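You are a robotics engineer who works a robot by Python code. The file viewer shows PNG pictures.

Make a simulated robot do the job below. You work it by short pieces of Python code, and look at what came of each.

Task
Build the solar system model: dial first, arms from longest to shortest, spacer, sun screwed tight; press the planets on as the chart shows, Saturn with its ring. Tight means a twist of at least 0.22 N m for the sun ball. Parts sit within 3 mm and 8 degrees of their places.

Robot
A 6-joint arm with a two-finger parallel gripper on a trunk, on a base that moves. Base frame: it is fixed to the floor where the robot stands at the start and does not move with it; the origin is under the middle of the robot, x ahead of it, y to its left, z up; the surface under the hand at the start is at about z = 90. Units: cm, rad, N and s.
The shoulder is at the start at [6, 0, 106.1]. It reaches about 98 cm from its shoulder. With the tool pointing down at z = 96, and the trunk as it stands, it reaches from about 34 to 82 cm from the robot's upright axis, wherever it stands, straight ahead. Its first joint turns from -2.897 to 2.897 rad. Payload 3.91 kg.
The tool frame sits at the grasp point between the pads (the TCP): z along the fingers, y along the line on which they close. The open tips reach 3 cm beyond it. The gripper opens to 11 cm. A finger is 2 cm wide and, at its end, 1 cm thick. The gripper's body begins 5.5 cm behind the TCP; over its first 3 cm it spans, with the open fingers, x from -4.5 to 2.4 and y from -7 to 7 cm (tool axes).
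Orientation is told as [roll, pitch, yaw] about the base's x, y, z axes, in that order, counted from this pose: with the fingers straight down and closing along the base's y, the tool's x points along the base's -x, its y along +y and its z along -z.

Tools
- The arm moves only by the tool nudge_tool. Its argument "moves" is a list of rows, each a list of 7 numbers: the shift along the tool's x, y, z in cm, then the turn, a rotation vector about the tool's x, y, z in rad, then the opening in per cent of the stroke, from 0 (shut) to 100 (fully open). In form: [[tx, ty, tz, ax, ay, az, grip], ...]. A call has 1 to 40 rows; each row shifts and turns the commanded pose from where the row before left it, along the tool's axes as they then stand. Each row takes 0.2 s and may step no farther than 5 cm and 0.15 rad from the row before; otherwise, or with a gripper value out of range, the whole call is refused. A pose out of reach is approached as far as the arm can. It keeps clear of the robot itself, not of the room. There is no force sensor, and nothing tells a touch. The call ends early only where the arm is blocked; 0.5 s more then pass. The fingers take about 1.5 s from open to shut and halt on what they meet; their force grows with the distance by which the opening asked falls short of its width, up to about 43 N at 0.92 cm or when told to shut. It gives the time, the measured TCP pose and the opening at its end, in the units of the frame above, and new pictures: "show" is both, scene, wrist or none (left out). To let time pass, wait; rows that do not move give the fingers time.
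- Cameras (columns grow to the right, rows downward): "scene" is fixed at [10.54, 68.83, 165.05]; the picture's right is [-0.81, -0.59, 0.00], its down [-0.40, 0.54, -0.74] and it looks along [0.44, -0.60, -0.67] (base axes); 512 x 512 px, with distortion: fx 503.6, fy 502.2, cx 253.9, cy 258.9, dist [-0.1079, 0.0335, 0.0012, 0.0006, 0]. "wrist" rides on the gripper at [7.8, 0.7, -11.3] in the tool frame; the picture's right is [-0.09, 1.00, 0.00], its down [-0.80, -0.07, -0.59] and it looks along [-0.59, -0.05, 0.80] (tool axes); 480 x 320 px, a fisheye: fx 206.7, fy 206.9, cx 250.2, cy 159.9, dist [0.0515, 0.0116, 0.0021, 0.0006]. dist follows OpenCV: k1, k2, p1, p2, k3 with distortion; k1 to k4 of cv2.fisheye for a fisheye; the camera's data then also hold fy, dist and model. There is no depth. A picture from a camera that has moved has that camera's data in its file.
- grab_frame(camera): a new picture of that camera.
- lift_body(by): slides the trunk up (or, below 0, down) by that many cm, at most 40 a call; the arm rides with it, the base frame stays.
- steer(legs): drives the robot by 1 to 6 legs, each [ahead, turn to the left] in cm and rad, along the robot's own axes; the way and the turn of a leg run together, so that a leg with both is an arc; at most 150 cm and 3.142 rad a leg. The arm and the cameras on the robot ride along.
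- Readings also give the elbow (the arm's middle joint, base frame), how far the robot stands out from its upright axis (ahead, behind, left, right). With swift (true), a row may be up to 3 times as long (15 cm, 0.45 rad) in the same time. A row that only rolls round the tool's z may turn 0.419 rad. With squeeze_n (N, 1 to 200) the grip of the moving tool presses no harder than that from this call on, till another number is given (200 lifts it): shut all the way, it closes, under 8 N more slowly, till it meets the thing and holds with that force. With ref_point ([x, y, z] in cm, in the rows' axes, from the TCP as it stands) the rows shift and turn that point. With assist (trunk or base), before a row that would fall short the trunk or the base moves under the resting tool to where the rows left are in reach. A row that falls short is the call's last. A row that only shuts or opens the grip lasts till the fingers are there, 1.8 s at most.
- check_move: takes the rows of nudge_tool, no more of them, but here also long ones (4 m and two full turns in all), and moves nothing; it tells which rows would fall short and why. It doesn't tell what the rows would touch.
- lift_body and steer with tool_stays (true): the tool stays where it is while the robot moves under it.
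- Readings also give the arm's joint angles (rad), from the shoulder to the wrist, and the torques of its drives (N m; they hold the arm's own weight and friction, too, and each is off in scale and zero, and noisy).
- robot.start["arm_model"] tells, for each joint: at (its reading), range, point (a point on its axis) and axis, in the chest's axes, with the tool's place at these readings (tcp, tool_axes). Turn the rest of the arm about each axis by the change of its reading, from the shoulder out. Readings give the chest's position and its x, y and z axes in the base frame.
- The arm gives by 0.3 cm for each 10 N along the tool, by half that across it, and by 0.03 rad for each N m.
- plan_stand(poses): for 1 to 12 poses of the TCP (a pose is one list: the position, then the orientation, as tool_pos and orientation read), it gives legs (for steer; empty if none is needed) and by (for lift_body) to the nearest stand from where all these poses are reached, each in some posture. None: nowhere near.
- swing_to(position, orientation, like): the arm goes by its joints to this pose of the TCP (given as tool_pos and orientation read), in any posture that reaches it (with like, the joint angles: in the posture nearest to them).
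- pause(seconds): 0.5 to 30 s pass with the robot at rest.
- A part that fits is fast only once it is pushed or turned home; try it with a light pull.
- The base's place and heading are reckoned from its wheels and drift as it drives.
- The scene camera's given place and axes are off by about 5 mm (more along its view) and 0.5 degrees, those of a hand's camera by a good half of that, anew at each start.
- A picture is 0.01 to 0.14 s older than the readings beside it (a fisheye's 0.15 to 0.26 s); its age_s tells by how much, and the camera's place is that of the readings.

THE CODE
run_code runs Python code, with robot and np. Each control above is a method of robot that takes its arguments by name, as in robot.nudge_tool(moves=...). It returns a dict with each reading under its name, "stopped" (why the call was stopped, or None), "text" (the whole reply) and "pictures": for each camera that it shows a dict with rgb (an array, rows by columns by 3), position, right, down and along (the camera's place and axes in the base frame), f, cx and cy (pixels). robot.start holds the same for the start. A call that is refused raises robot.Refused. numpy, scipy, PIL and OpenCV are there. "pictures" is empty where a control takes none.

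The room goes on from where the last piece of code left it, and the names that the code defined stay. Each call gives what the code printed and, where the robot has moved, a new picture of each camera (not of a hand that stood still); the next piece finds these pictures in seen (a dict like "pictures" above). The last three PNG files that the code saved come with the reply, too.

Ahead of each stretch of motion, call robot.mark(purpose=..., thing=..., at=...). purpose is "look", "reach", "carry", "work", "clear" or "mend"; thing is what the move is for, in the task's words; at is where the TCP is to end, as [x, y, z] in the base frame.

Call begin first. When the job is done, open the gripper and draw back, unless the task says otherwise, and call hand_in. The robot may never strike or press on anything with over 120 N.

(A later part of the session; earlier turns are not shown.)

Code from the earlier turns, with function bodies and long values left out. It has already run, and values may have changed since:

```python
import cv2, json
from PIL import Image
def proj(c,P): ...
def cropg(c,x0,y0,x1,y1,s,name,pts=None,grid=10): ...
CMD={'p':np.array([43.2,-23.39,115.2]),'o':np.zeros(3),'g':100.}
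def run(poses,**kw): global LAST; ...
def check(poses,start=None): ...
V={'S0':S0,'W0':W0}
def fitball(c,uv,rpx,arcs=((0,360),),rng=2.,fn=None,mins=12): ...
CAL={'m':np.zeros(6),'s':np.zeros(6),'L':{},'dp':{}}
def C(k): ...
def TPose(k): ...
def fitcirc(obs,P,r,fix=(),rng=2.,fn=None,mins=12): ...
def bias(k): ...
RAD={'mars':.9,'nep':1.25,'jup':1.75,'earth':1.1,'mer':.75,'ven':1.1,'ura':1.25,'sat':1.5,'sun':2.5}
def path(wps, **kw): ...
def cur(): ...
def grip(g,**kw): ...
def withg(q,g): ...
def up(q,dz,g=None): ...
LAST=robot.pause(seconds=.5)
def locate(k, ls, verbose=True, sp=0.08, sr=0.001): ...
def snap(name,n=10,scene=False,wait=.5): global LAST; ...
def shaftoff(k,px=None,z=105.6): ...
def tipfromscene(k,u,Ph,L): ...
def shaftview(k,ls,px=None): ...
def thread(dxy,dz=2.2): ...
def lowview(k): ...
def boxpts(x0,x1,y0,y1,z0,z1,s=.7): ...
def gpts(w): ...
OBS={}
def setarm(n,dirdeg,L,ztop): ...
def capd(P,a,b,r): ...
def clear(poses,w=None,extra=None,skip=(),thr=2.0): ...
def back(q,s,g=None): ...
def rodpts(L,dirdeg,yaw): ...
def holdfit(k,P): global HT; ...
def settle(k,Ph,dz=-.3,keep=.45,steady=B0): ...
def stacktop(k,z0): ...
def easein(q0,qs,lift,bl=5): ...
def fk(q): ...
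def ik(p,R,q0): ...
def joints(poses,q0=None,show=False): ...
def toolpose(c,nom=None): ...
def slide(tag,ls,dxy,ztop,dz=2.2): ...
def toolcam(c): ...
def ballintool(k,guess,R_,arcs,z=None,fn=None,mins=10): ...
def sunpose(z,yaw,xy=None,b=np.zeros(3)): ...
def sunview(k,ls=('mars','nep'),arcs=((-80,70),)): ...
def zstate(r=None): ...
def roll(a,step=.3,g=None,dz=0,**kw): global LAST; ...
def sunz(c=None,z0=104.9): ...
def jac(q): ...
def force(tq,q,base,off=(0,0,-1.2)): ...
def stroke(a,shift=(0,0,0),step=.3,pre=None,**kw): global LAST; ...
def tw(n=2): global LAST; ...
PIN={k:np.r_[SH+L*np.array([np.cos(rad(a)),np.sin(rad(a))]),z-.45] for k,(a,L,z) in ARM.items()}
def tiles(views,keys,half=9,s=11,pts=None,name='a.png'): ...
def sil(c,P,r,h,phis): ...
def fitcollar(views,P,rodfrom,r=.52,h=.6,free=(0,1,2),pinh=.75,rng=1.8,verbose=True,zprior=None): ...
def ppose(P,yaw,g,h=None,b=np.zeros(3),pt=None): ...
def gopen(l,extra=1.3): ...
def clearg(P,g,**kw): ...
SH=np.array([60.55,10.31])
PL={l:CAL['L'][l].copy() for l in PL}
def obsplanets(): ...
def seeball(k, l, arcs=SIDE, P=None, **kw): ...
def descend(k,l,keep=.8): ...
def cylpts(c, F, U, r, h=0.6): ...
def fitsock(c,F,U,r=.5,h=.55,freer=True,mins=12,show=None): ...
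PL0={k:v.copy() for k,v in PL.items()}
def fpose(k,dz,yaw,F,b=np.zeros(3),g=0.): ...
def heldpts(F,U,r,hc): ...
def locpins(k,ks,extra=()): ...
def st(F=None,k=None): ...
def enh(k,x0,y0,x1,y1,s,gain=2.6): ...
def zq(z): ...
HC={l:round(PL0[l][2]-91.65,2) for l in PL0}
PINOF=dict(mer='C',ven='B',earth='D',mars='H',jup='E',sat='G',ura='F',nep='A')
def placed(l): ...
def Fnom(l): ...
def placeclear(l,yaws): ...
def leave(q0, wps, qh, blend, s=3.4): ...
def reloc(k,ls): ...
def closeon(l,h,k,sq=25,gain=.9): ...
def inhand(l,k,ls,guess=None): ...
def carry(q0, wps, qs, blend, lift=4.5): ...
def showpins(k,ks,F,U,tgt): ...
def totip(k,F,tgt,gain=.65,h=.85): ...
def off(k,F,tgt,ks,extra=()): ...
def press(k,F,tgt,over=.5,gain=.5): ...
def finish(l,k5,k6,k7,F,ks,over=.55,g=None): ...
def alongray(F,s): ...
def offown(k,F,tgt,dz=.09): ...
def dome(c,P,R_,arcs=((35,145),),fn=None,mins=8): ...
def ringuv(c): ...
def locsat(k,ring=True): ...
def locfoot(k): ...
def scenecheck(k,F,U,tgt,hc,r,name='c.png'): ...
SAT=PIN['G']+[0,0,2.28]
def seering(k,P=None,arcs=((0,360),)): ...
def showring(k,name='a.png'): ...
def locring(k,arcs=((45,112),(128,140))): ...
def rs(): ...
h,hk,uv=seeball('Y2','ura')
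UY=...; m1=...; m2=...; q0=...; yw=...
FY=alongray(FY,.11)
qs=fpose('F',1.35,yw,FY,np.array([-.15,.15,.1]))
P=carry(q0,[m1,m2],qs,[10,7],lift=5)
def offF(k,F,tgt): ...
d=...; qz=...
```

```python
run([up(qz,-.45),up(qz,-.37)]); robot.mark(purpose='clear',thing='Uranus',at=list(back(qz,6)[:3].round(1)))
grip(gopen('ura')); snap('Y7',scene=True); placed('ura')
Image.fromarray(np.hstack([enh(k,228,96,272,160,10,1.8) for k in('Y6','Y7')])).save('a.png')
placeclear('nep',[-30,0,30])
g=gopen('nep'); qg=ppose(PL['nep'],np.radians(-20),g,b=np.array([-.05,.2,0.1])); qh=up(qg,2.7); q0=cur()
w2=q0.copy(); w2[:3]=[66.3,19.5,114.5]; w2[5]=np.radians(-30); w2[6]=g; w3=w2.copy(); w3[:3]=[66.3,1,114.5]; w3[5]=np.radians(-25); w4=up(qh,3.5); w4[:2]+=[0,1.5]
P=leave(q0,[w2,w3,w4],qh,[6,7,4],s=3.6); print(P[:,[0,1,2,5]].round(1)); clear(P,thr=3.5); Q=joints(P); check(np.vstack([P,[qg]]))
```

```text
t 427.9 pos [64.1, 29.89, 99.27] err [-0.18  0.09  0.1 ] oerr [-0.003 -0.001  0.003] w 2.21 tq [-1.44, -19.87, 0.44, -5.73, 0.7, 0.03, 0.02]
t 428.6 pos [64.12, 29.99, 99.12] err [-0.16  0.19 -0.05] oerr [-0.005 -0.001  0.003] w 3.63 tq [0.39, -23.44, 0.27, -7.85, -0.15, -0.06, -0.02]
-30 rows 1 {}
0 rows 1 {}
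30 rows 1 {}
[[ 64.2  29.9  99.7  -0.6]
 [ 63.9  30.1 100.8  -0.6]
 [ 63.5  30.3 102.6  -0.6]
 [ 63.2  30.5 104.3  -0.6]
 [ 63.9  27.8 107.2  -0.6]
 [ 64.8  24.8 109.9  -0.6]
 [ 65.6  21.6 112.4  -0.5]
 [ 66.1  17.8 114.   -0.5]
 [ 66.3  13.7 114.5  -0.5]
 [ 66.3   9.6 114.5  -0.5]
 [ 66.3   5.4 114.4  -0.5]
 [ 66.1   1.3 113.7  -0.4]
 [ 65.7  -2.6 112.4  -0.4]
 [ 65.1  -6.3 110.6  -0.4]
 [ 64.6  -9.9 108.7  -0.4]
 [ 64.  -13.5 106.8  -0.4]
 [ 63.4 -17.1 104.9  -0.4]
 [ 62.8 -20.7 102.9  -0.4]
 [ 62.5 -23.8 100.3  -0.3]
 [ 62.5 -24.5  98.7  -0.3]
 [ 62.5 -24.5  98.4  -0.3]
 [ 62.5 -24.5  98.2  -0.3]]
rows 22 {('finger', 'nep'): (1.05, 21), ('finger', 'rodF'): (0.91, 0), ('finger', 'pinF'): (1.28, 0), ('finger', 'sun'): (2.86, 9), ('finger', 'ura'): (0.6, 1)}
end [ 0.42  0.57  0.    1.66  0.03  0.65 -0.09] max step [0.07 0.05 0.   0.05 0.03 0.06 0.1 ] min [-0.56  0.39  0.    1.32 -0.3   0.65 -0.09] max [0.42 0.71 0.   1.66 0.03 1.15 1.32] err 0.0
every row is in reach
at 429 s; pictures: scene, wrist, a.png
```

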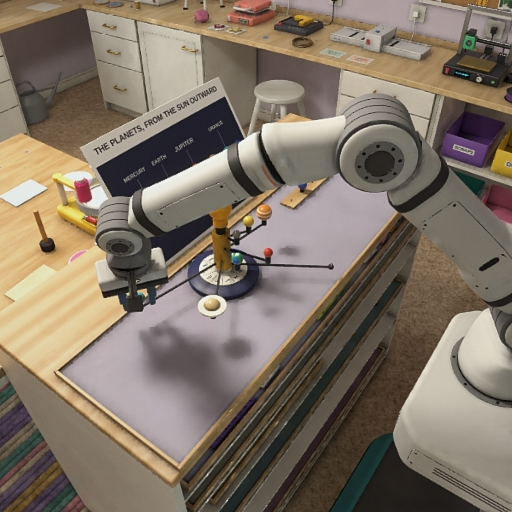

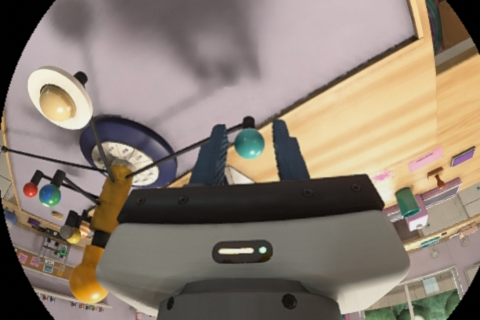

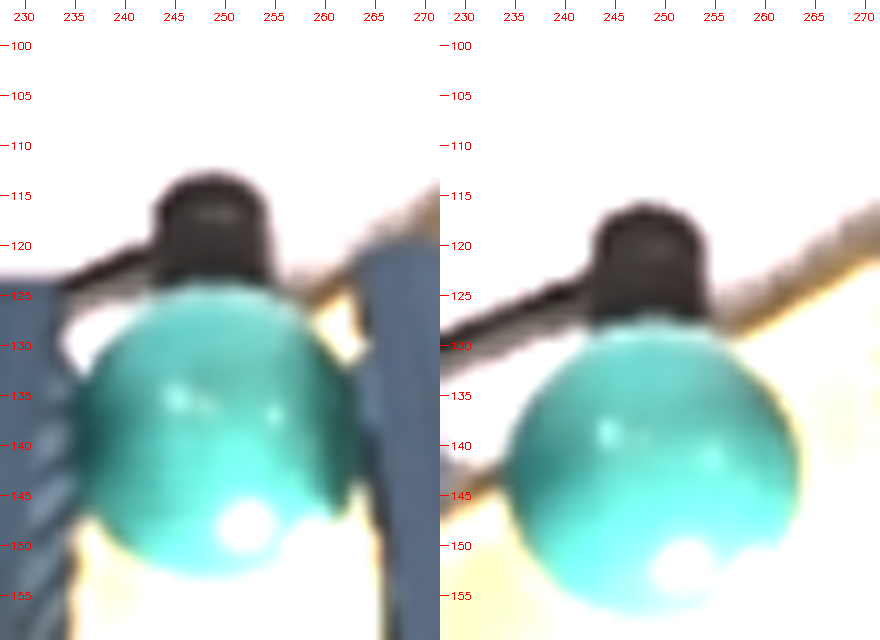

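```python
def shift(k0,k1,box):
    x0,y0,x1,y1=box; A=V[k0]['rgbf'][y0:y1,x0:x1].mean(2).astype(np.float32); B=V[k1]['rgbf'][y0:y1,x0:x1].mean(2).astype(np.float32)
    try: cc,W=cv2.findTransformECC(A,B,np.eye(2,3,dtype=np.float32),cv2.MOTION_TRANSLATION,(3,100,1e-6),None,1); return W[:,2].round(2)
    except Exception as e: return None
for k in('SY4','SY5','SY6','SY7'):
    print(k,{n:shift('SY1',k,b) for n,b in dict(pinA=(322,259,340,275),mars=(260,244,276,260),sat=(194,292,230,322),base=(232,280,262,302),tray=(160,450,200,490)).items()})
for k in('SJ4','SJ7','ST4','ST6','ST7','SN6','SN7','SY1'): print(k,{n:shift('SM4',k,b) for n,b in dict(pinA=(322,259,340,275),tray=(160,450,200,490)).items()})
Image.fromarray(np.hstack([cropg(V[k],120,230,345,325,3,None,None,grid=0) for k in('SY6','SY7')])).save('a.png')
```

```text
SY4 {'pinA': array([-0.,  0.], dtype=float32), 'mars': array([0.  , 0.01], dtype=float32), 'sat': array([ 0.02, -0.05], dtype=float32), 'base': array([-0.06,  0.02], dtype=float32), 'tray': array([-0.  , -0.02], dtype=float32)}
SY5 {'pinA': array([-0.,  0.], dtype=float32), 'mars': array([0.  , 0.01], dtype=float32), 'sat': array([ 0.02, -0.05], dtype=float32), 'base': array([-0.06,  0.03], dtype=float32), 'tray': array([-0.  , -0.02], dtype=float32)}
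SY6 {'pinA': array([ 0.03, -0.3 ], dtype=float32), 'mars': array([ 0.03, -0.02], dtype=float32), 'sat': array([0.15, 0.11], dtype=float32), 'base': array([-0.02,  0.01], dtype=float32), 'tray': array([-0.02, -0.02], dtype=float32)}
SY7 {'pinA': array([-0.02, -0.2 ], dtype=float32), 'mars': array([ 0.12, -0.12], dtype=float32), 'sat': array([0.26, 0.  ], dtype=float32), 'base': array([-0.06,  0.01], dtype=float32), 'tray': array([-0.01, -0.  ], dtype=float32)}
SJ4 {'pinA': array([0.24, 0.01], dtype=float32), 'tray': array([0.01, 0.03], dtype=float32)}
SJ7 {'pinA': array([0.26, 0.05], dtype=float32), 'tray': array([-0.01,  0.04], dtype=float32)}
ST4 {'pinA': array([-0.01,  0.06], dtype=float32), 'tray': array([-0.  ,  0.01], dtype=float32)}
ST6 {'pinA': array([-0.04,  0.07], dtype=float32), 'tray': array([-0.02,  0.  ], dtype=float32)}
ST7 {'pinA': array([-0.06,  0.05], dtype=float32), 'tray': array([-0.03,  0.01], dtype=float32)}
SN6 {'pinA': array([-0.05,  0.07], dtype=float32), 'tray': array([-0.02,  0.03], dtype=float32)}
SN7 {'pinA': array([-0.01,  0.05], dtype=float32), 'tray': array([-0.01,  0.  ], dtype=float32)}
SY1 {'pinA': array([-0.02,  0.04], dtype=float32), 'tray': array([-0.01,  0.01], dtype=float32)}
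at 429 s; pictures: a.png
```

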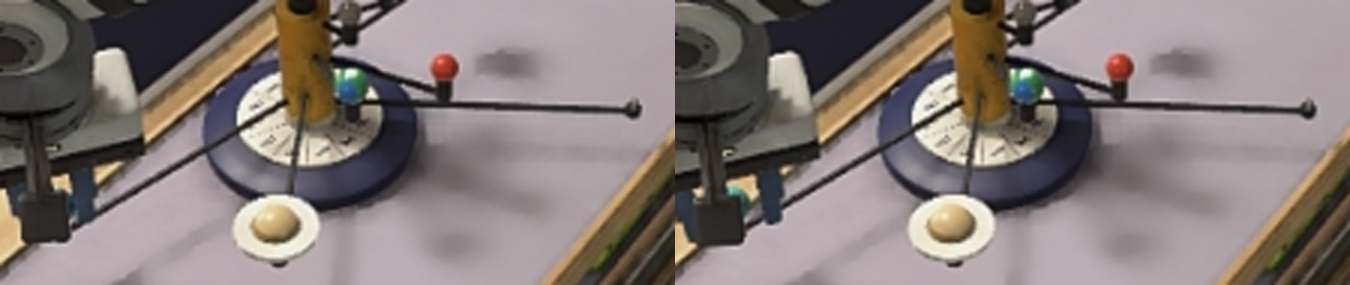

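```python
robot.mark(purpose='reach',thing='Neptune',at=list(qg[:3].round(1)))
run(P); snap('Z1',scene=True)
reloc('Z1',['nep']); h,hk,uv=seeball('Z1','nep')
pegs=np.array([np.r_[PL0[l][:2],91.9] for l in('mars','jup','mer')])
cropg(V['Z1'],150,40,400,190,4,'a.png',proj(C('Z1'),np.vstack([PL['nep'],pegs])));
print({n:shift('SY1','SZ1',b) for n,b in dict(pinA=(322,259,340,275),mars=(260,244,276,260),sat=(194,292,230,322),sun=(204,192,234,226),jup=(254,202,274,222),tray=(160,450,200,490)).items()})
```

```text
t 433.7 pos [62.45, -24.43, 98.24] err [-0.01  0.09  0.  ] oerr [0.004 0.001 0.007] w 3.63 tq [-0.4, -20.65, 0.19, -7.3, -0.05, -0.28, 0.09]
Z1 nep [248.55 115.27] d [0.05 0.54] r 1.157 60 0.12
Z1 dp [-0.03  0.01 -0.03] res [-0. -0.] true-cmd [0.03 0.14 0.04] [ 0.004 -0.002  0.006]
Z1 nep [248.54 115.33] d [-0.01  0.06] r 1.154 37 0.07
in tool: seen [0.78 0.01 4.52] map [0.79 0.01 4.52]
{'pinA': array([-0.02, -0.2 ], dtype=float32), 'mars': array([ 0.1 , -0.09], dtype=float32), 'sat': array([0.26, 0.05], dtype=float32), 'sun': array([-0.01, -0.01], dtype=float32), 'jup': array([-0.15, -0.09], dtype=float32), 'tray': array([-0.  ,  0.02], dtype=float32)}
at 434 s; pictures: scene, wrist, a.png
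```

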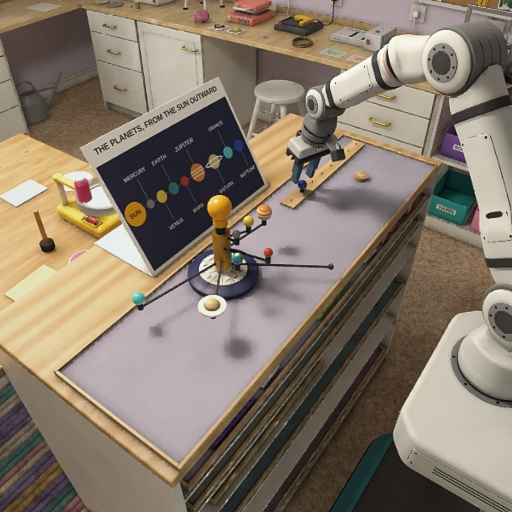

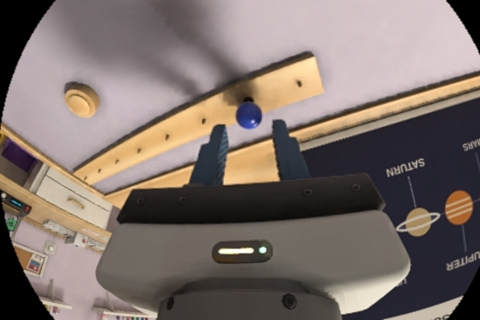

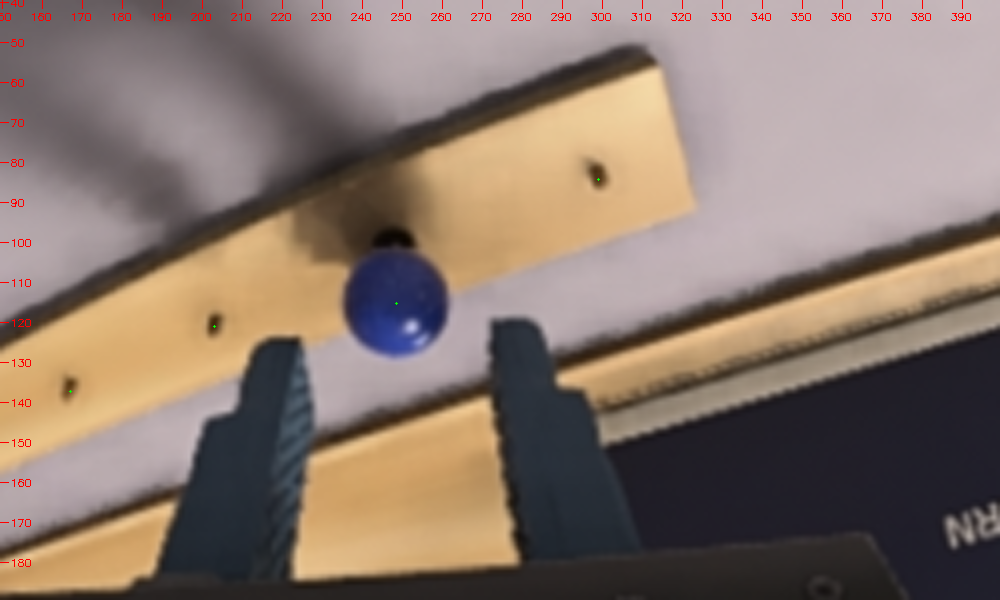

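```python
th=np.radians(.15); Rz=np.array([[np.cos(th),-np.sin(th)],[np.sin(th),np.cos(th)]])
for k in PIN: PIN[k][:2]=SH+Rz@(PIN[k][:2]-SH)
for l in('mer','ven','earth','mars','jup'): CAL['L'][l]=PIN[PINOF[l]]+[0,0,HC[l]+.05]
descend('Z1','nep',keep=.6); snap('Z2'); reloc('Z2',['nep']); h,hk,uv=seeball('Z2','nep')
if abs(h[1])<.2 and abs(h[0])<.3 and abs(h[2]-2)<.3:
    closeon('nep',h,'Z3',gain=.7); FZ,UZ,HZ=inhand('nep','Z3',[])
    OBS.pop('nep',None); PL.pop('nep',None); CAL['L'].pop('nep',None)
    q0=cur()
    for y in(-40,-15,10):
        yw=np.radians(y); qs=fpose('A',1.35,yw,FZ,np.array([-.15,.15,.1]))
        m1=qs.copy(); m1[:3]=[49,-10.5,103]; m1[5]=(q0[5]+2*yw)/3
        P=carry(q0,[m1],qs,[7],lift=5); clear(P,w=2.4,extra=heldpts(FZ,UZ,1.17,2.06),thr=2.5); Q=joints(P); check(np.vstack([P,[up(qs,-2)]]))
```

```text
Z1 nep [248.54 115.33] d [-0.01  0.06] r 1.154 37 0.07
in tool: seen [0.78 0.01 4.52] map [0.79 0.01 4.52]
shift [-0.08  0.08 -2.62]
t 435.3 pos [62.25, -24.21, 95.43] err [-0.14  0.22 -0.18] oerr [ 0.004 -0.001  0.007] w 3.63 tq [-0.22, -20.94, 0.33, -7.48, 0.03, -0.27, 0.02]
Z2 nep [249.08 139.2 ] d [ 0.28 -0.03] r 1.167 60 0.11
Z2 dp [-0.01 -0.02  0.  ] res [-0.  0.] true-cmd [-0.04  0.14 -0.07] [ 0.004 -0.001  0.005]
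Z2 nep [249.07 139.26] d [-0.01  0.06] r 1.165 37 0.08
in tool: seen [-0.1  -0.02  1.93] map [-0.09 -0.01  1.93]
t 437.5 pos [62.25, -24.23, 95.55] err [-0.14  0.2  -0.06] oerr [ 0.004 -0.001  0.007] w 2.23 tq [-0.13, -20.47, 0.44, -7.0, 0.11, -0.06, -0.01]
uv [249.82 138.39] n 22 res 0.12 by radius [0.11 0.06 1.71]
Z3 dp [-0.01 -0.1   0.03] res [-0.  0.] true-cmd [-0.07  0.1   0.03] [ 0.003 -0.001  0.006]
foot [ 0.49 -0.01  4.01] moved [0.04 0.05] r 0.5 n 23 res 0.08
ball map [-0.08  0.04  2.03] seen [-0.08  0.04  2.03] foot map [0.45 0.04 4.02] tilt deg 1.8
rows 15 {('finger', 'rack'): (1.17, 0), ('finger', 'rodA'): (2.28, 14), ('finger', 'pinA'): (1.67, 14), ('finger', 'table'): (2.11, 0), ('held', 'rack'): (0.39, 0), ('held', 'rodA'): (1.3, 14), ('held', 'pinA'): (0.45, 14), ('held', 'table'): (1.26, 0)}
end [-0.06  0.04  0.    2.42 -0.37  0.52  1.06] max step [0.09 0.09 0.   0.13 0.05 0.04 0.17] min [-0.06 -0.01  0.    1.67 -0.37  0.52 -0.1 ] max [0.41 0.6  0.   2.42 0.04 0.67 1.06] err 0.0
every row is in reach
rows 15 {('finger', 'rack'): (1.17, 0), ('finger', 'rodA'): (2.38, 14), ('finger', 'pinA'): (1.62, 14), ('finger', 'table'): (2.11, 0), ('held', 'rack'): (0.39, 0), ('held', 'rodA'): (1.3, 14), ('held', 'pinA'): (0.45, 14), ('held', 'table'): (1.26, 0)}
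end [ 0.01  0.01  0.    2.45 -0.15  0.43  0.38] max step [0.08 0.09 0.   0.13 0.04 0.04 0.11] min [ 0.01 -0.04  0.    1.67 -0.15  0.43 -0.1 ] max [0.41 0.6  0.   2.45 0.04 0.67 0.38] err 0.0
every row is in reach
rows 15 {('finger', 'rack'): (1.17, 0), ('finger', 'rodA'): (2.41, 14), ('finger', 'pinA'): (1.6, 14), ('finger', 'table'): (2.11, 0), ('held', 'rack'): (0.39, 0), ('held', 'rodA'): (1.3, 14), ('held', 'pinA'): (0.45, 14), ('held', 'table'): (1.26, 0)}
end [ 0.1   0.01  0.    2.45  0.17  0.43 -0.42] max step [0.06 0.09 0.   0.12 0.02 0.04 0.07] min [ 0.1  -0.04  0.    1.67  0.03  0.43 -0.42] max [ 0.41  0.6   0.    2.45  0.17  0.67 -0.09] err 0.0
every row is in reach
at 438 s; pictures: scene, wrist, a.png
```

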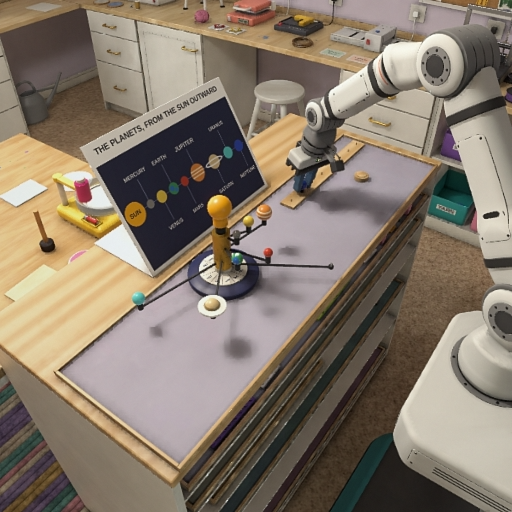

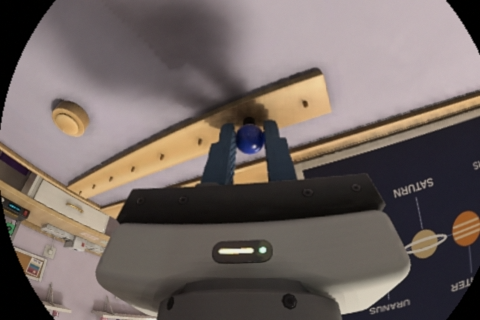

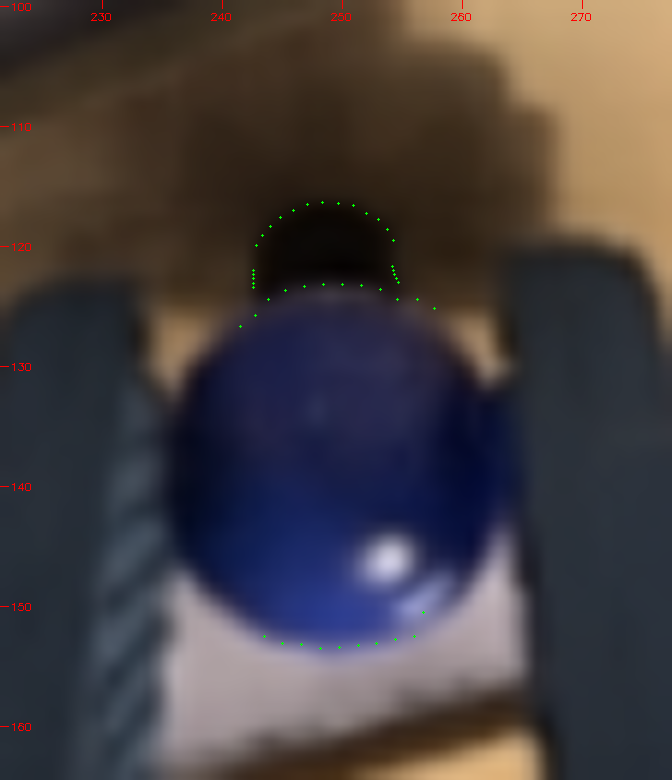

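```python
FZ=alongray(FZ,.04); yw=np.radians(8); qs=fpose('A',1.35,yw,FZ,np.array([-.15,.15,.1])); m1=qs.copy(); m1[:3]=[49,-10.5,103]; m1[5]=(q0[5]+2*yw)/3
P=carry(q0,[m1],qs,[7],lift=5); clear(P,w=2.4,extra=heldpts(FZ,UZ,1.17,2.06),thr=2.5)
robot.mark(purpose='carry',thing='Neptune',at=list(up(qs,-1.35)[:3].round(1)))
run(P); snap('Z4',scene=True); d=offown('Z4',FZ,'A'); showpins('Z4','A',FZ,UZ,'A'); scenecheck('Z4',FZ,UZ,'A',2.06,1.17)
```

```text
rows 15 {('finger', 'rack'): (1.17, 0), ('finger', 'rodA'): (2.44, 14), ('finger', 'pinA'): (1.64, 14), ('finger', 'table'): (2.11, 0), ('held', 'rack'): (0.37, 0), ('held', 'rodA'): (1.3, 14), ('held', 'pinA'): (0.45, 14), ('held', 'table'): (1.23, 0)}
t 441.4 pos [41.51, -1.83, 99.95] err [-0.04  0.17  0.17] oerr [-0.001 -0.001  0.   ] w 2.23 tq [0.3, -8.03, 0.36, -6.67, 0.13, -0.31, -0.01]
own: dp [-0.1  -0.11  0.09] foot-pin [-0.09 -0.06  1.48] bias [-0.25  0.09  0.23]
at 442 s; pictures: scene, wrist, a.png, b.png, c.png
```

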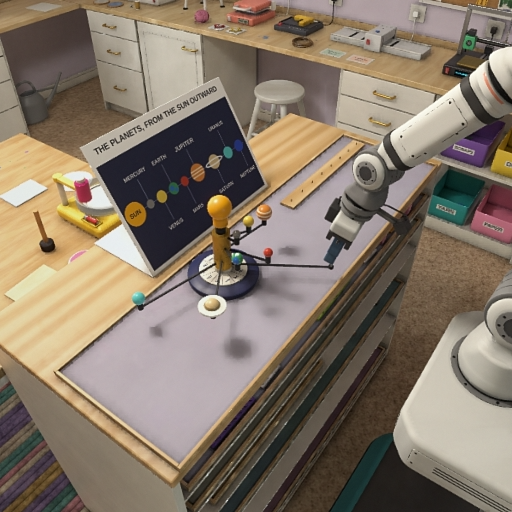

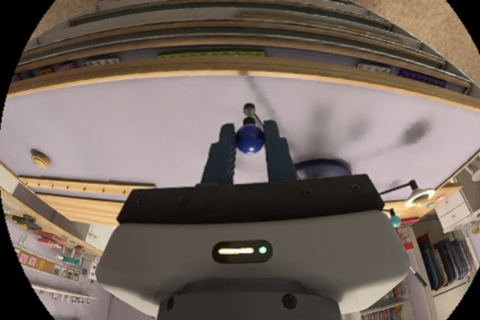

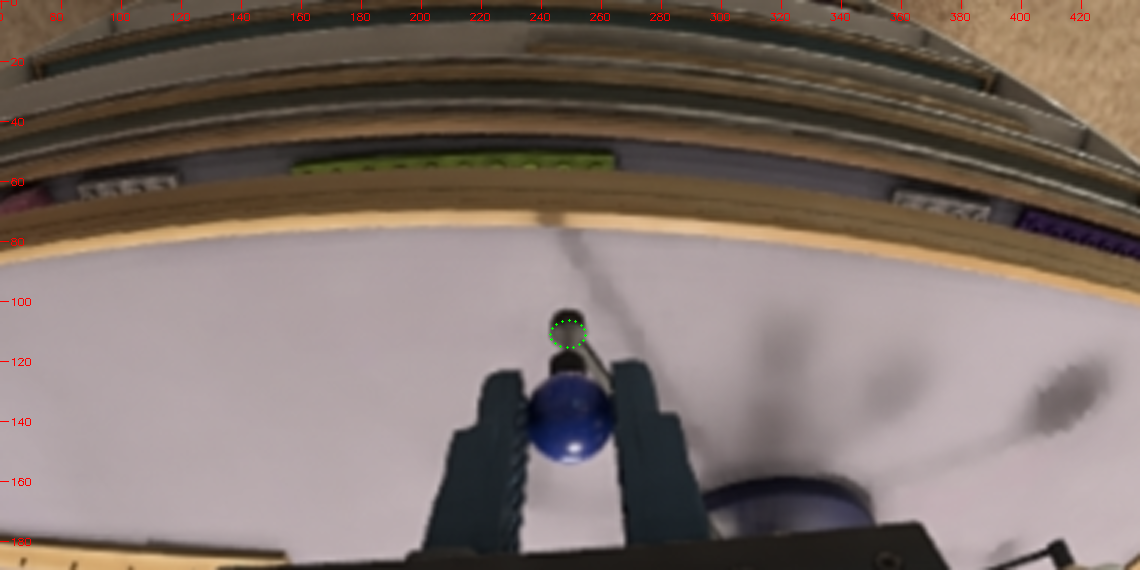

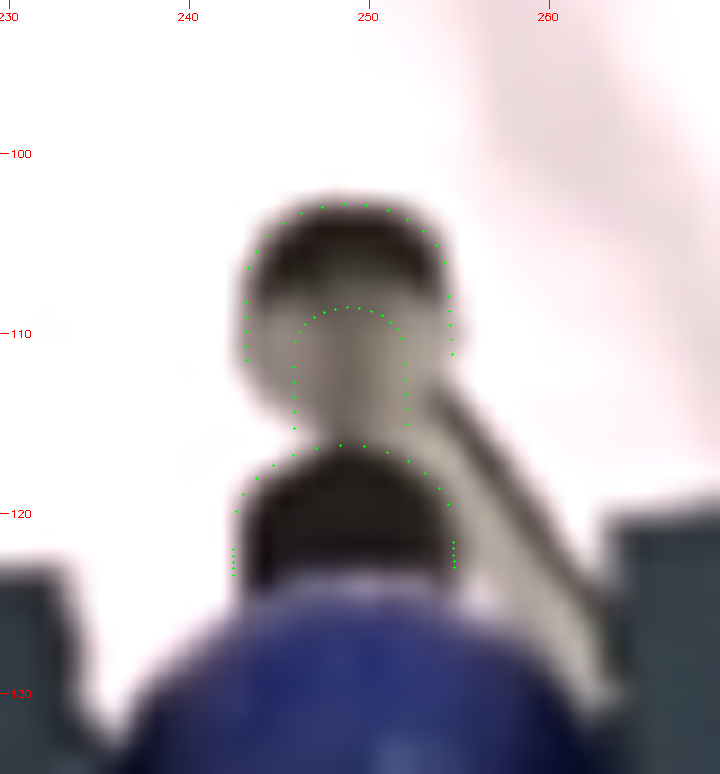

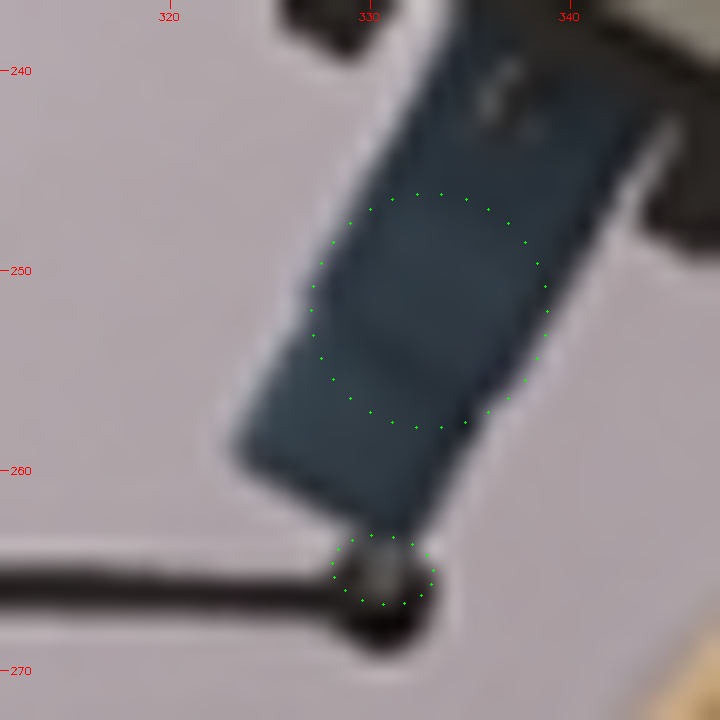

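```python
TQ0=np.array(LAST['joint torques'])
robot.mark(purpose='work',thing='Neptune',at=list(up(qs,-1.4)[:3].round(1)))
totip('Z4',FZ,'A',gain=.5,h=.9); snap('Z5',scene=True); d=offown('Z5',FZ,'A'); showpins('Z5','A',FZ,UZ,'A'); st(FZ,'A'); scenecheck('Z5',FZ,UZ,'A',2.06,1.17)
if np.linalg.norm(d[:2])<.13:
    p,R=TPose('Z5'); q=cur(); q[:2]-=.7*d[:2]; q[2]+=bias('Z5')[0][2]-d[2]; z0=CMD['p'][2]-q[2]; qz=q
    run([up(q,z) for z in(z0-.2,z0*.5,.15,-.08,-.25,-.4)]); st(FZ,'A'); snap('Z6',scene=True); st(FZ,'A'); d=offown('Z6',FZ,'A')
    Image.fromarray(np.hstack([enh(k,228,96,272,160,10,1.8) for k in('Z5','Z6')])).save('a.png')
    print({n:shift('SZ1','SZ6',b) for n,b in dict(ura=(130,290,148,312),mars=(260,244,276,260),sat=(194,292,230,322),sun=(204,192,234,226),jup=(254,202,274,222),tray=(160,450,200,490)).items()})
```

```text
t 442.8 pos [41.36, -1.74, 99.46] err [-0.23  0.23  0.15] oerr [-0.001 -0.001  0.002] w 2.23 tq [0.24, -8.55, 0.35, -6.18, 0.15, -0.28, -0.01]
own: dp [-0.07 -0.16  0.09] foot-pin [-0.05 -0.02  0.93] bias [-0.25  0.1   0.15]
   meas-cmd [-0.22  0.22  0.05] foot-pin [-0.02  0.1   0.84] force [-0.4  0.1  0.5] w 2.23
t 444.7 pos [41.3, -1.78, 98.42] err [-0.33  0.17  0.29] oerr [ 0.001 -0.004  0.003] w 2.23 tq [0.75, -7.44, 0.39, -5.43, -0.21, -0.59, 0.06]
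   meas-cmd [-0.24  0.14  0.22] foot-pin [ 0.    0.05 -0.17] force [ 2.1 -3.1 -5.7] w 2.23
   meas-cmd [-0.24  0.15  0.22] foot-pin [ 0.01  0.06 -0.17] force [ 1.4 -2.7 -5. ] w 2.23
own: dp [ 0.05 -0.09  0.09] foot-pin [ 0.06 -0.01 -0.08] bias [-0.18  0.09  0.32]
{'ura': array([ 0.13, -0.12], dtype=float32), 'mars': array([ 0.07, -0.03], dtype=float32), 'sat': array([0.16, 0.02], dtype=float32), 'sun': array([0.03, 0.02], dtype=float32), 'jup': array([ 0.  , -0.02], dtype=float32), 'tray': array([-0.  , -0.01], dtype=float32)}
at 445 s; pictures: scene, wrist, b.png, c.png, a.png
```

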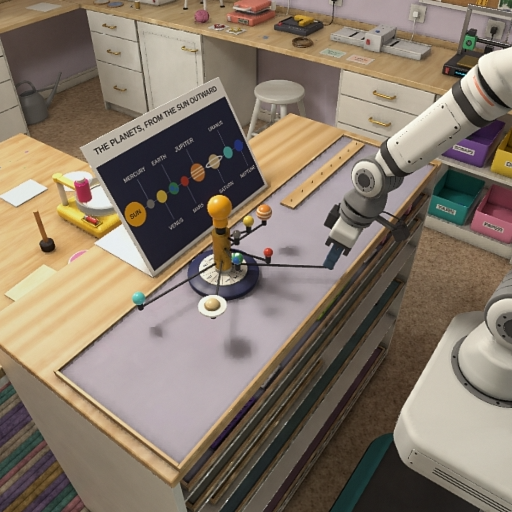

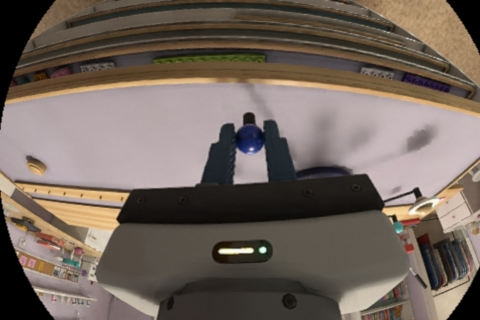

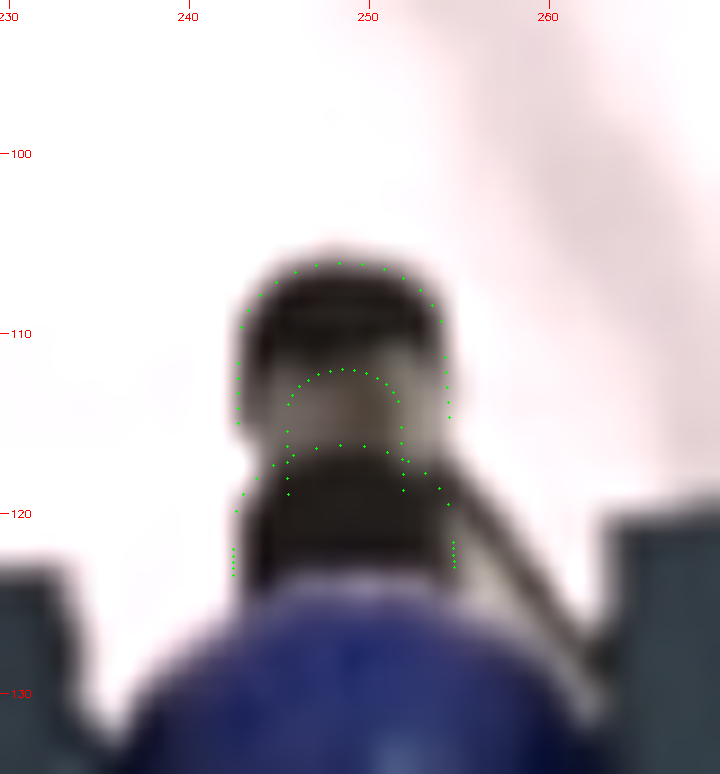

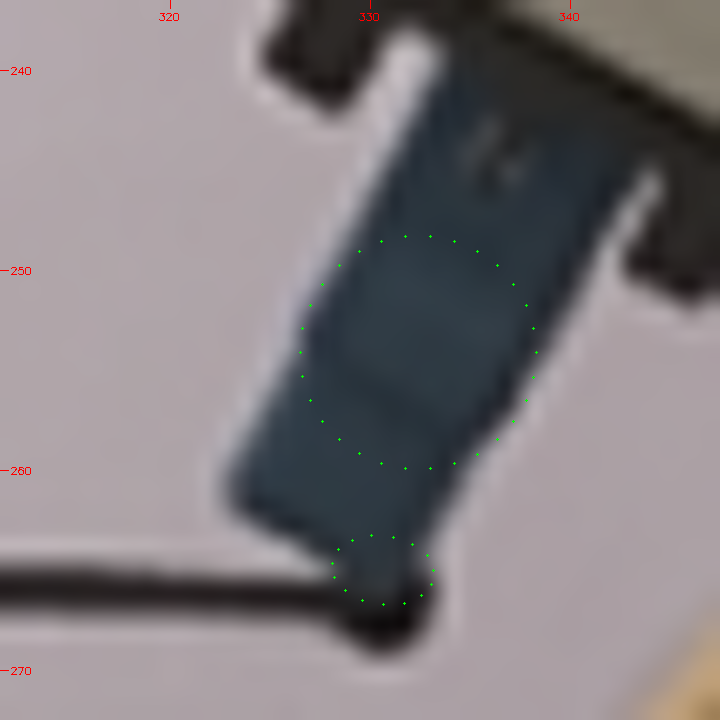

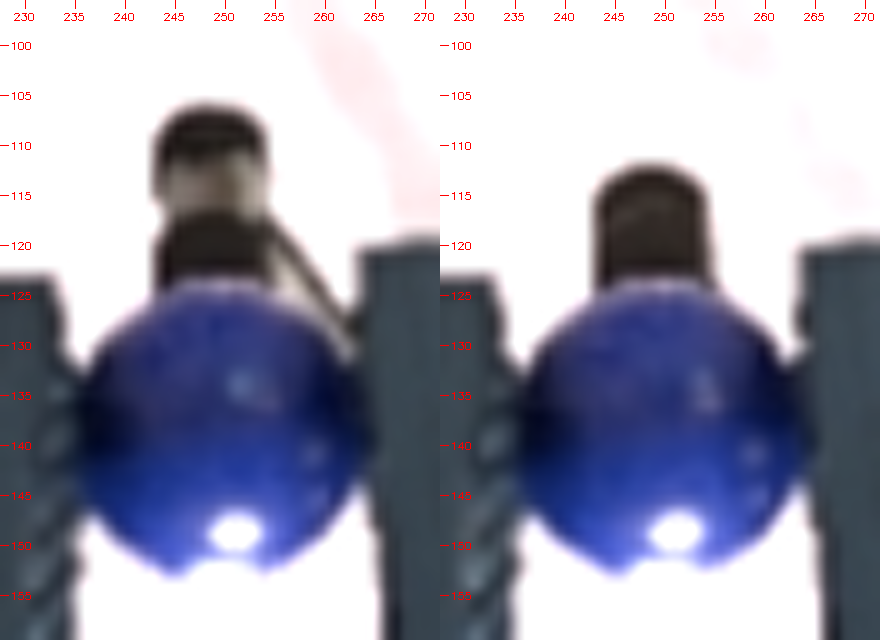

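```python
robot.mark(purpose='clear',thing='Neptune',at=[41,-4,116])
grip(gopen('nep',1.6)); snap('Z7',scene=True); placed('nep')
Image.fromarray(np.hstack([enh(k,228,96,272,160,10,1.8) for k in('Z6','Z7')])).save('a.png')
q0=cur(); qe=q0.copy(); qe[:3]=[42,-3,116]; qe[4]=np.radians(-25); qe[5]=np.radians(20); qe[6]=100
a=back(q0,3.4); P=path([back(q0,5.6),qe],blend=[2],acc=1.6,start=dict(p=a[:3],o=a[3:6],g=a[6])); P=np.vstack([[back(q0,.5)],[back(q0,1.7)],[a],P])
print(P[:,[0,1,2,4,5,6]].round(1)); clear(P,thr=3); Q=joints(P); check(P)
```

```text
t 446.0 pos [41.51, -1.84, 98.23] err [-0.12  0.11  0.1 ] oerr [0.    0.001 0.001] w 3.92 tq [-0.26, -9.34, 0.38, -5.86, -0.04, -0.25, 0.07]
[[ 41.5  -2.   98.6  -0.3   0.1  35.8]
 [ 41.2  -2.   99.8  -0.3   0.1  35.8]
 [ 40.8  -2.1 101.4  -0.3   0.1  35.8]
 [ 40.5  -2.1 102.3  -0.3   0.1  35.8]
 [ 40.4  -2.3 105.2  -0.3   0.2 100. ]
 [ 40.9  -2.5 108.7  -0.3   0.2 100. ]
 [ 41.5  -2.7 112.2  -0.4   0.3 100. ]
 [ 41.9  -2.9 115.1  -0.4   0.3 100. ]
 [ 42.   -3.  116.   -0.4   0.3 100. ]]
rows 9 {('finger', 'rodA'): (1.51, 0), ('finger', 'pinA'): (1.32, 0), ('finger', 'nep'): (0.68, 0)}
end [ 0.21 -0.27  0.    2.25  0.31  0.82 -0.74] max step [0.03 0.06 0.   0.06 0.06 0.07 0.12] min [ 0.09 -0.27  0.    2.25  0.12  0.37 -0.74] max [ 0.21  0.05  0.    2.47  0.31  0.82 -0.34] err 0.0
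every row is in reach
at 447 s; pictures: scene, wrist, a.png
```

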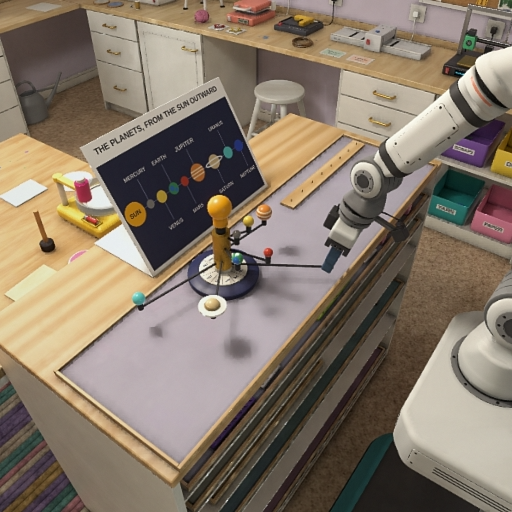

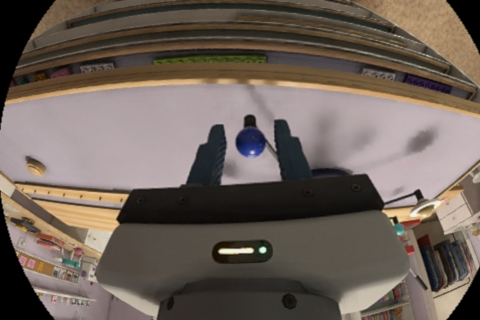

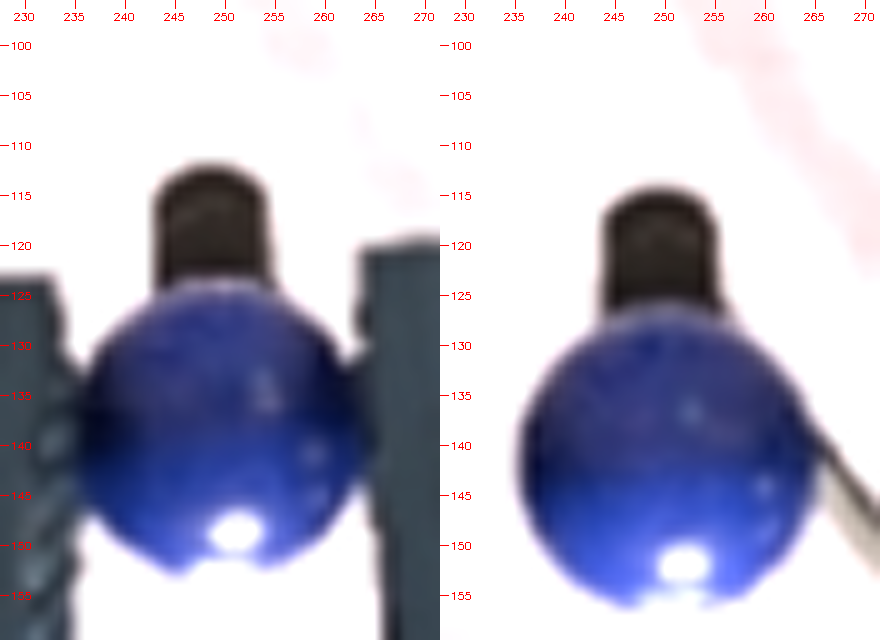

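```python
run(P); snap('END',n=16,scene=True)
cropg(V['SEND'],120,180,350,330,5,'a.png',None,grid=0); cropg(V['END'],130,40,380,190,5,'b.png',None,grid=0)
cs=C('SEND')
for l in PINOF:
    P_=PIN[PINOF[l]]+[0,0,HC[l]]; dist=np.linalg.norm(P_-cs['position'])
    try:
        uv,al,e,res=fitball(cs,proj(cs,P_)[0],RAD[l]/dist*cs['f'],arcs=((170,370),) if l=='sat' else ((130,410),)); print(l,PINOF[l],'px off',(uv-proj(cs,P_)[0]).round(2),'cm/px',round(dist/cs['f'],2),'r',round(al*dist,2))
    except Exception as ex: print(l,ex)
print({n:shift('SM4','SEND',b) for n,b in dict(sun=(204,192,234,226),base=(232,280,262,302),chart=(110,190,170,240),rack=(280,195,300,212)).items()})
Image.fromarray(np.hstack([robot.start['pictures']['scene']['rgb'],V['SEND']['rgb']]) if robot.start.get('pictures') else V['SEND']['rgb']).save('c.png')
```

```text
t 448.7 pos [41.66, -2.74, 116.05] err [-0.34  0.26  0.05] oerr [0.003 0.003 0.001] w 11.0 tq [0.34, -4.78, 0.28, -8.35, 0.21, -0.36, 0.06]
mer C px off [0.38 1.5 ] cm/px 0.19 r 1.07
ven B px off [ 0.02 -0.09] cm/px 0.2 r 1.08
earth D px off [-0.09 -0.08] cm/px 0.18 r 1.1
mars H px off [ 0.08 -0.25] cm/px 0.19 r 0.87
jup E px off [0.06 0.17] cm/px 0.21 r 1.67
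sat G px off [-0.12  0.26] cm/px 0.18 r 1.43
ura F px off [-0.1  -0.28] cm/px 0.19 r 1.16
nep A px off [ 0.   -0.09] cm/px 0.2 r 1.16
{'sun': array([0.02, 0.  ], dtype=float32), 'base': array([-0.  ,  0.01], dtype=float32), 'chart': array([-0., -0.], dtype=float32), 'rack': array([0.03, 0.2 ], dtype=float32)}
at 449 s; pictures: scene, wrist, a.png, b.png, c.png
```

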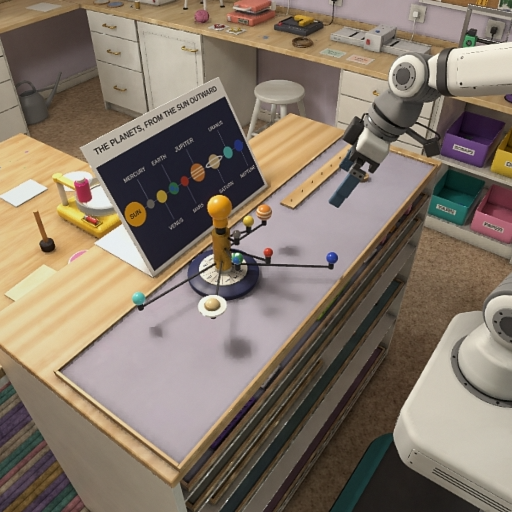

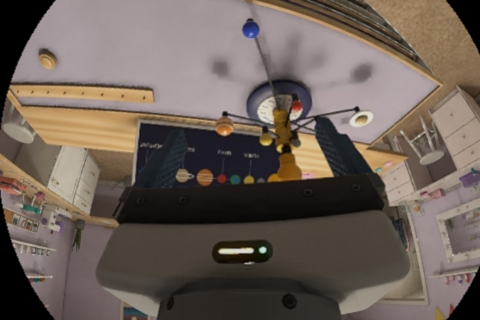

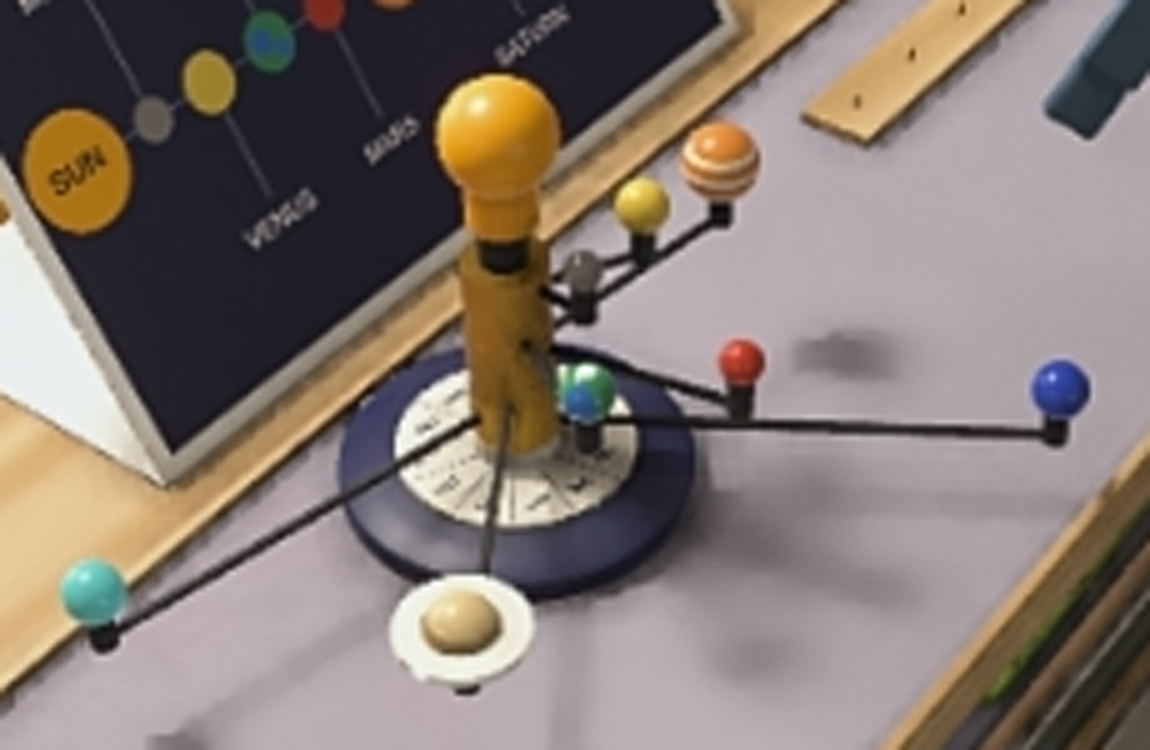

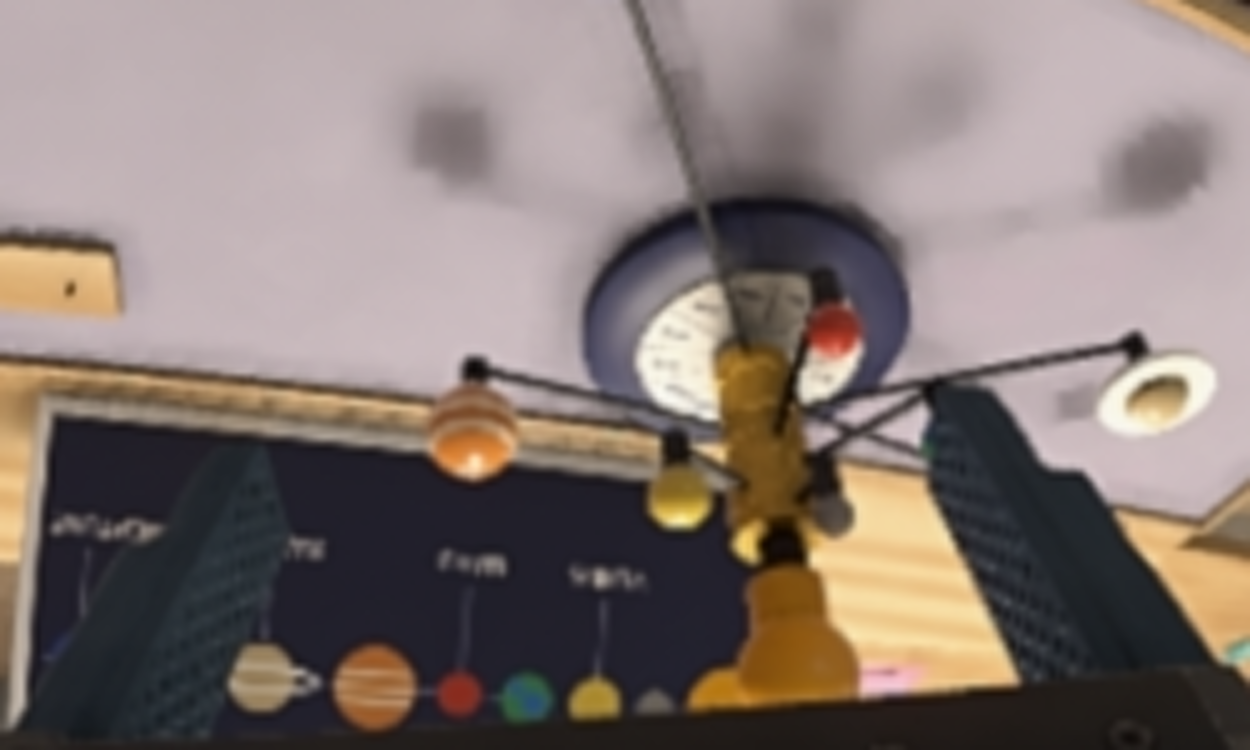

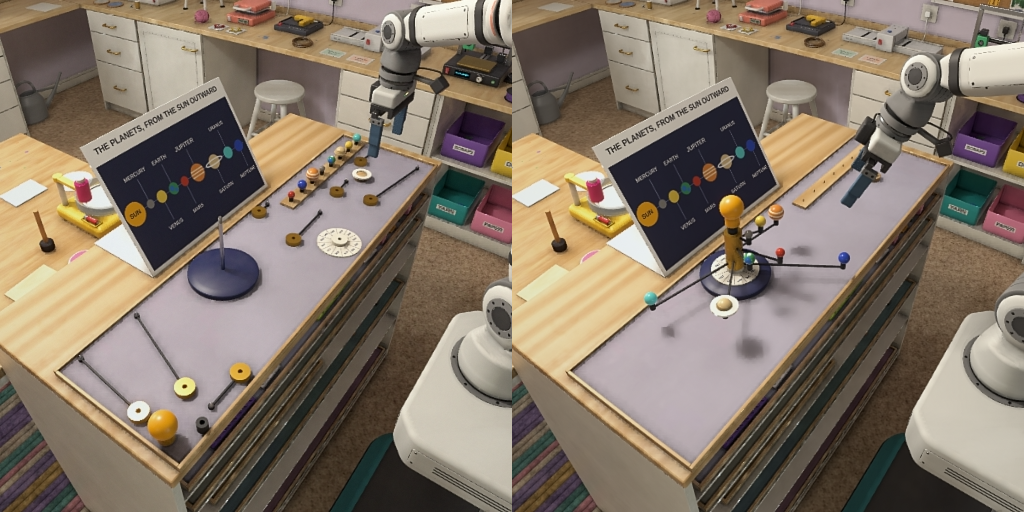

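Request:
hand_in()

```text
Handed in.
```

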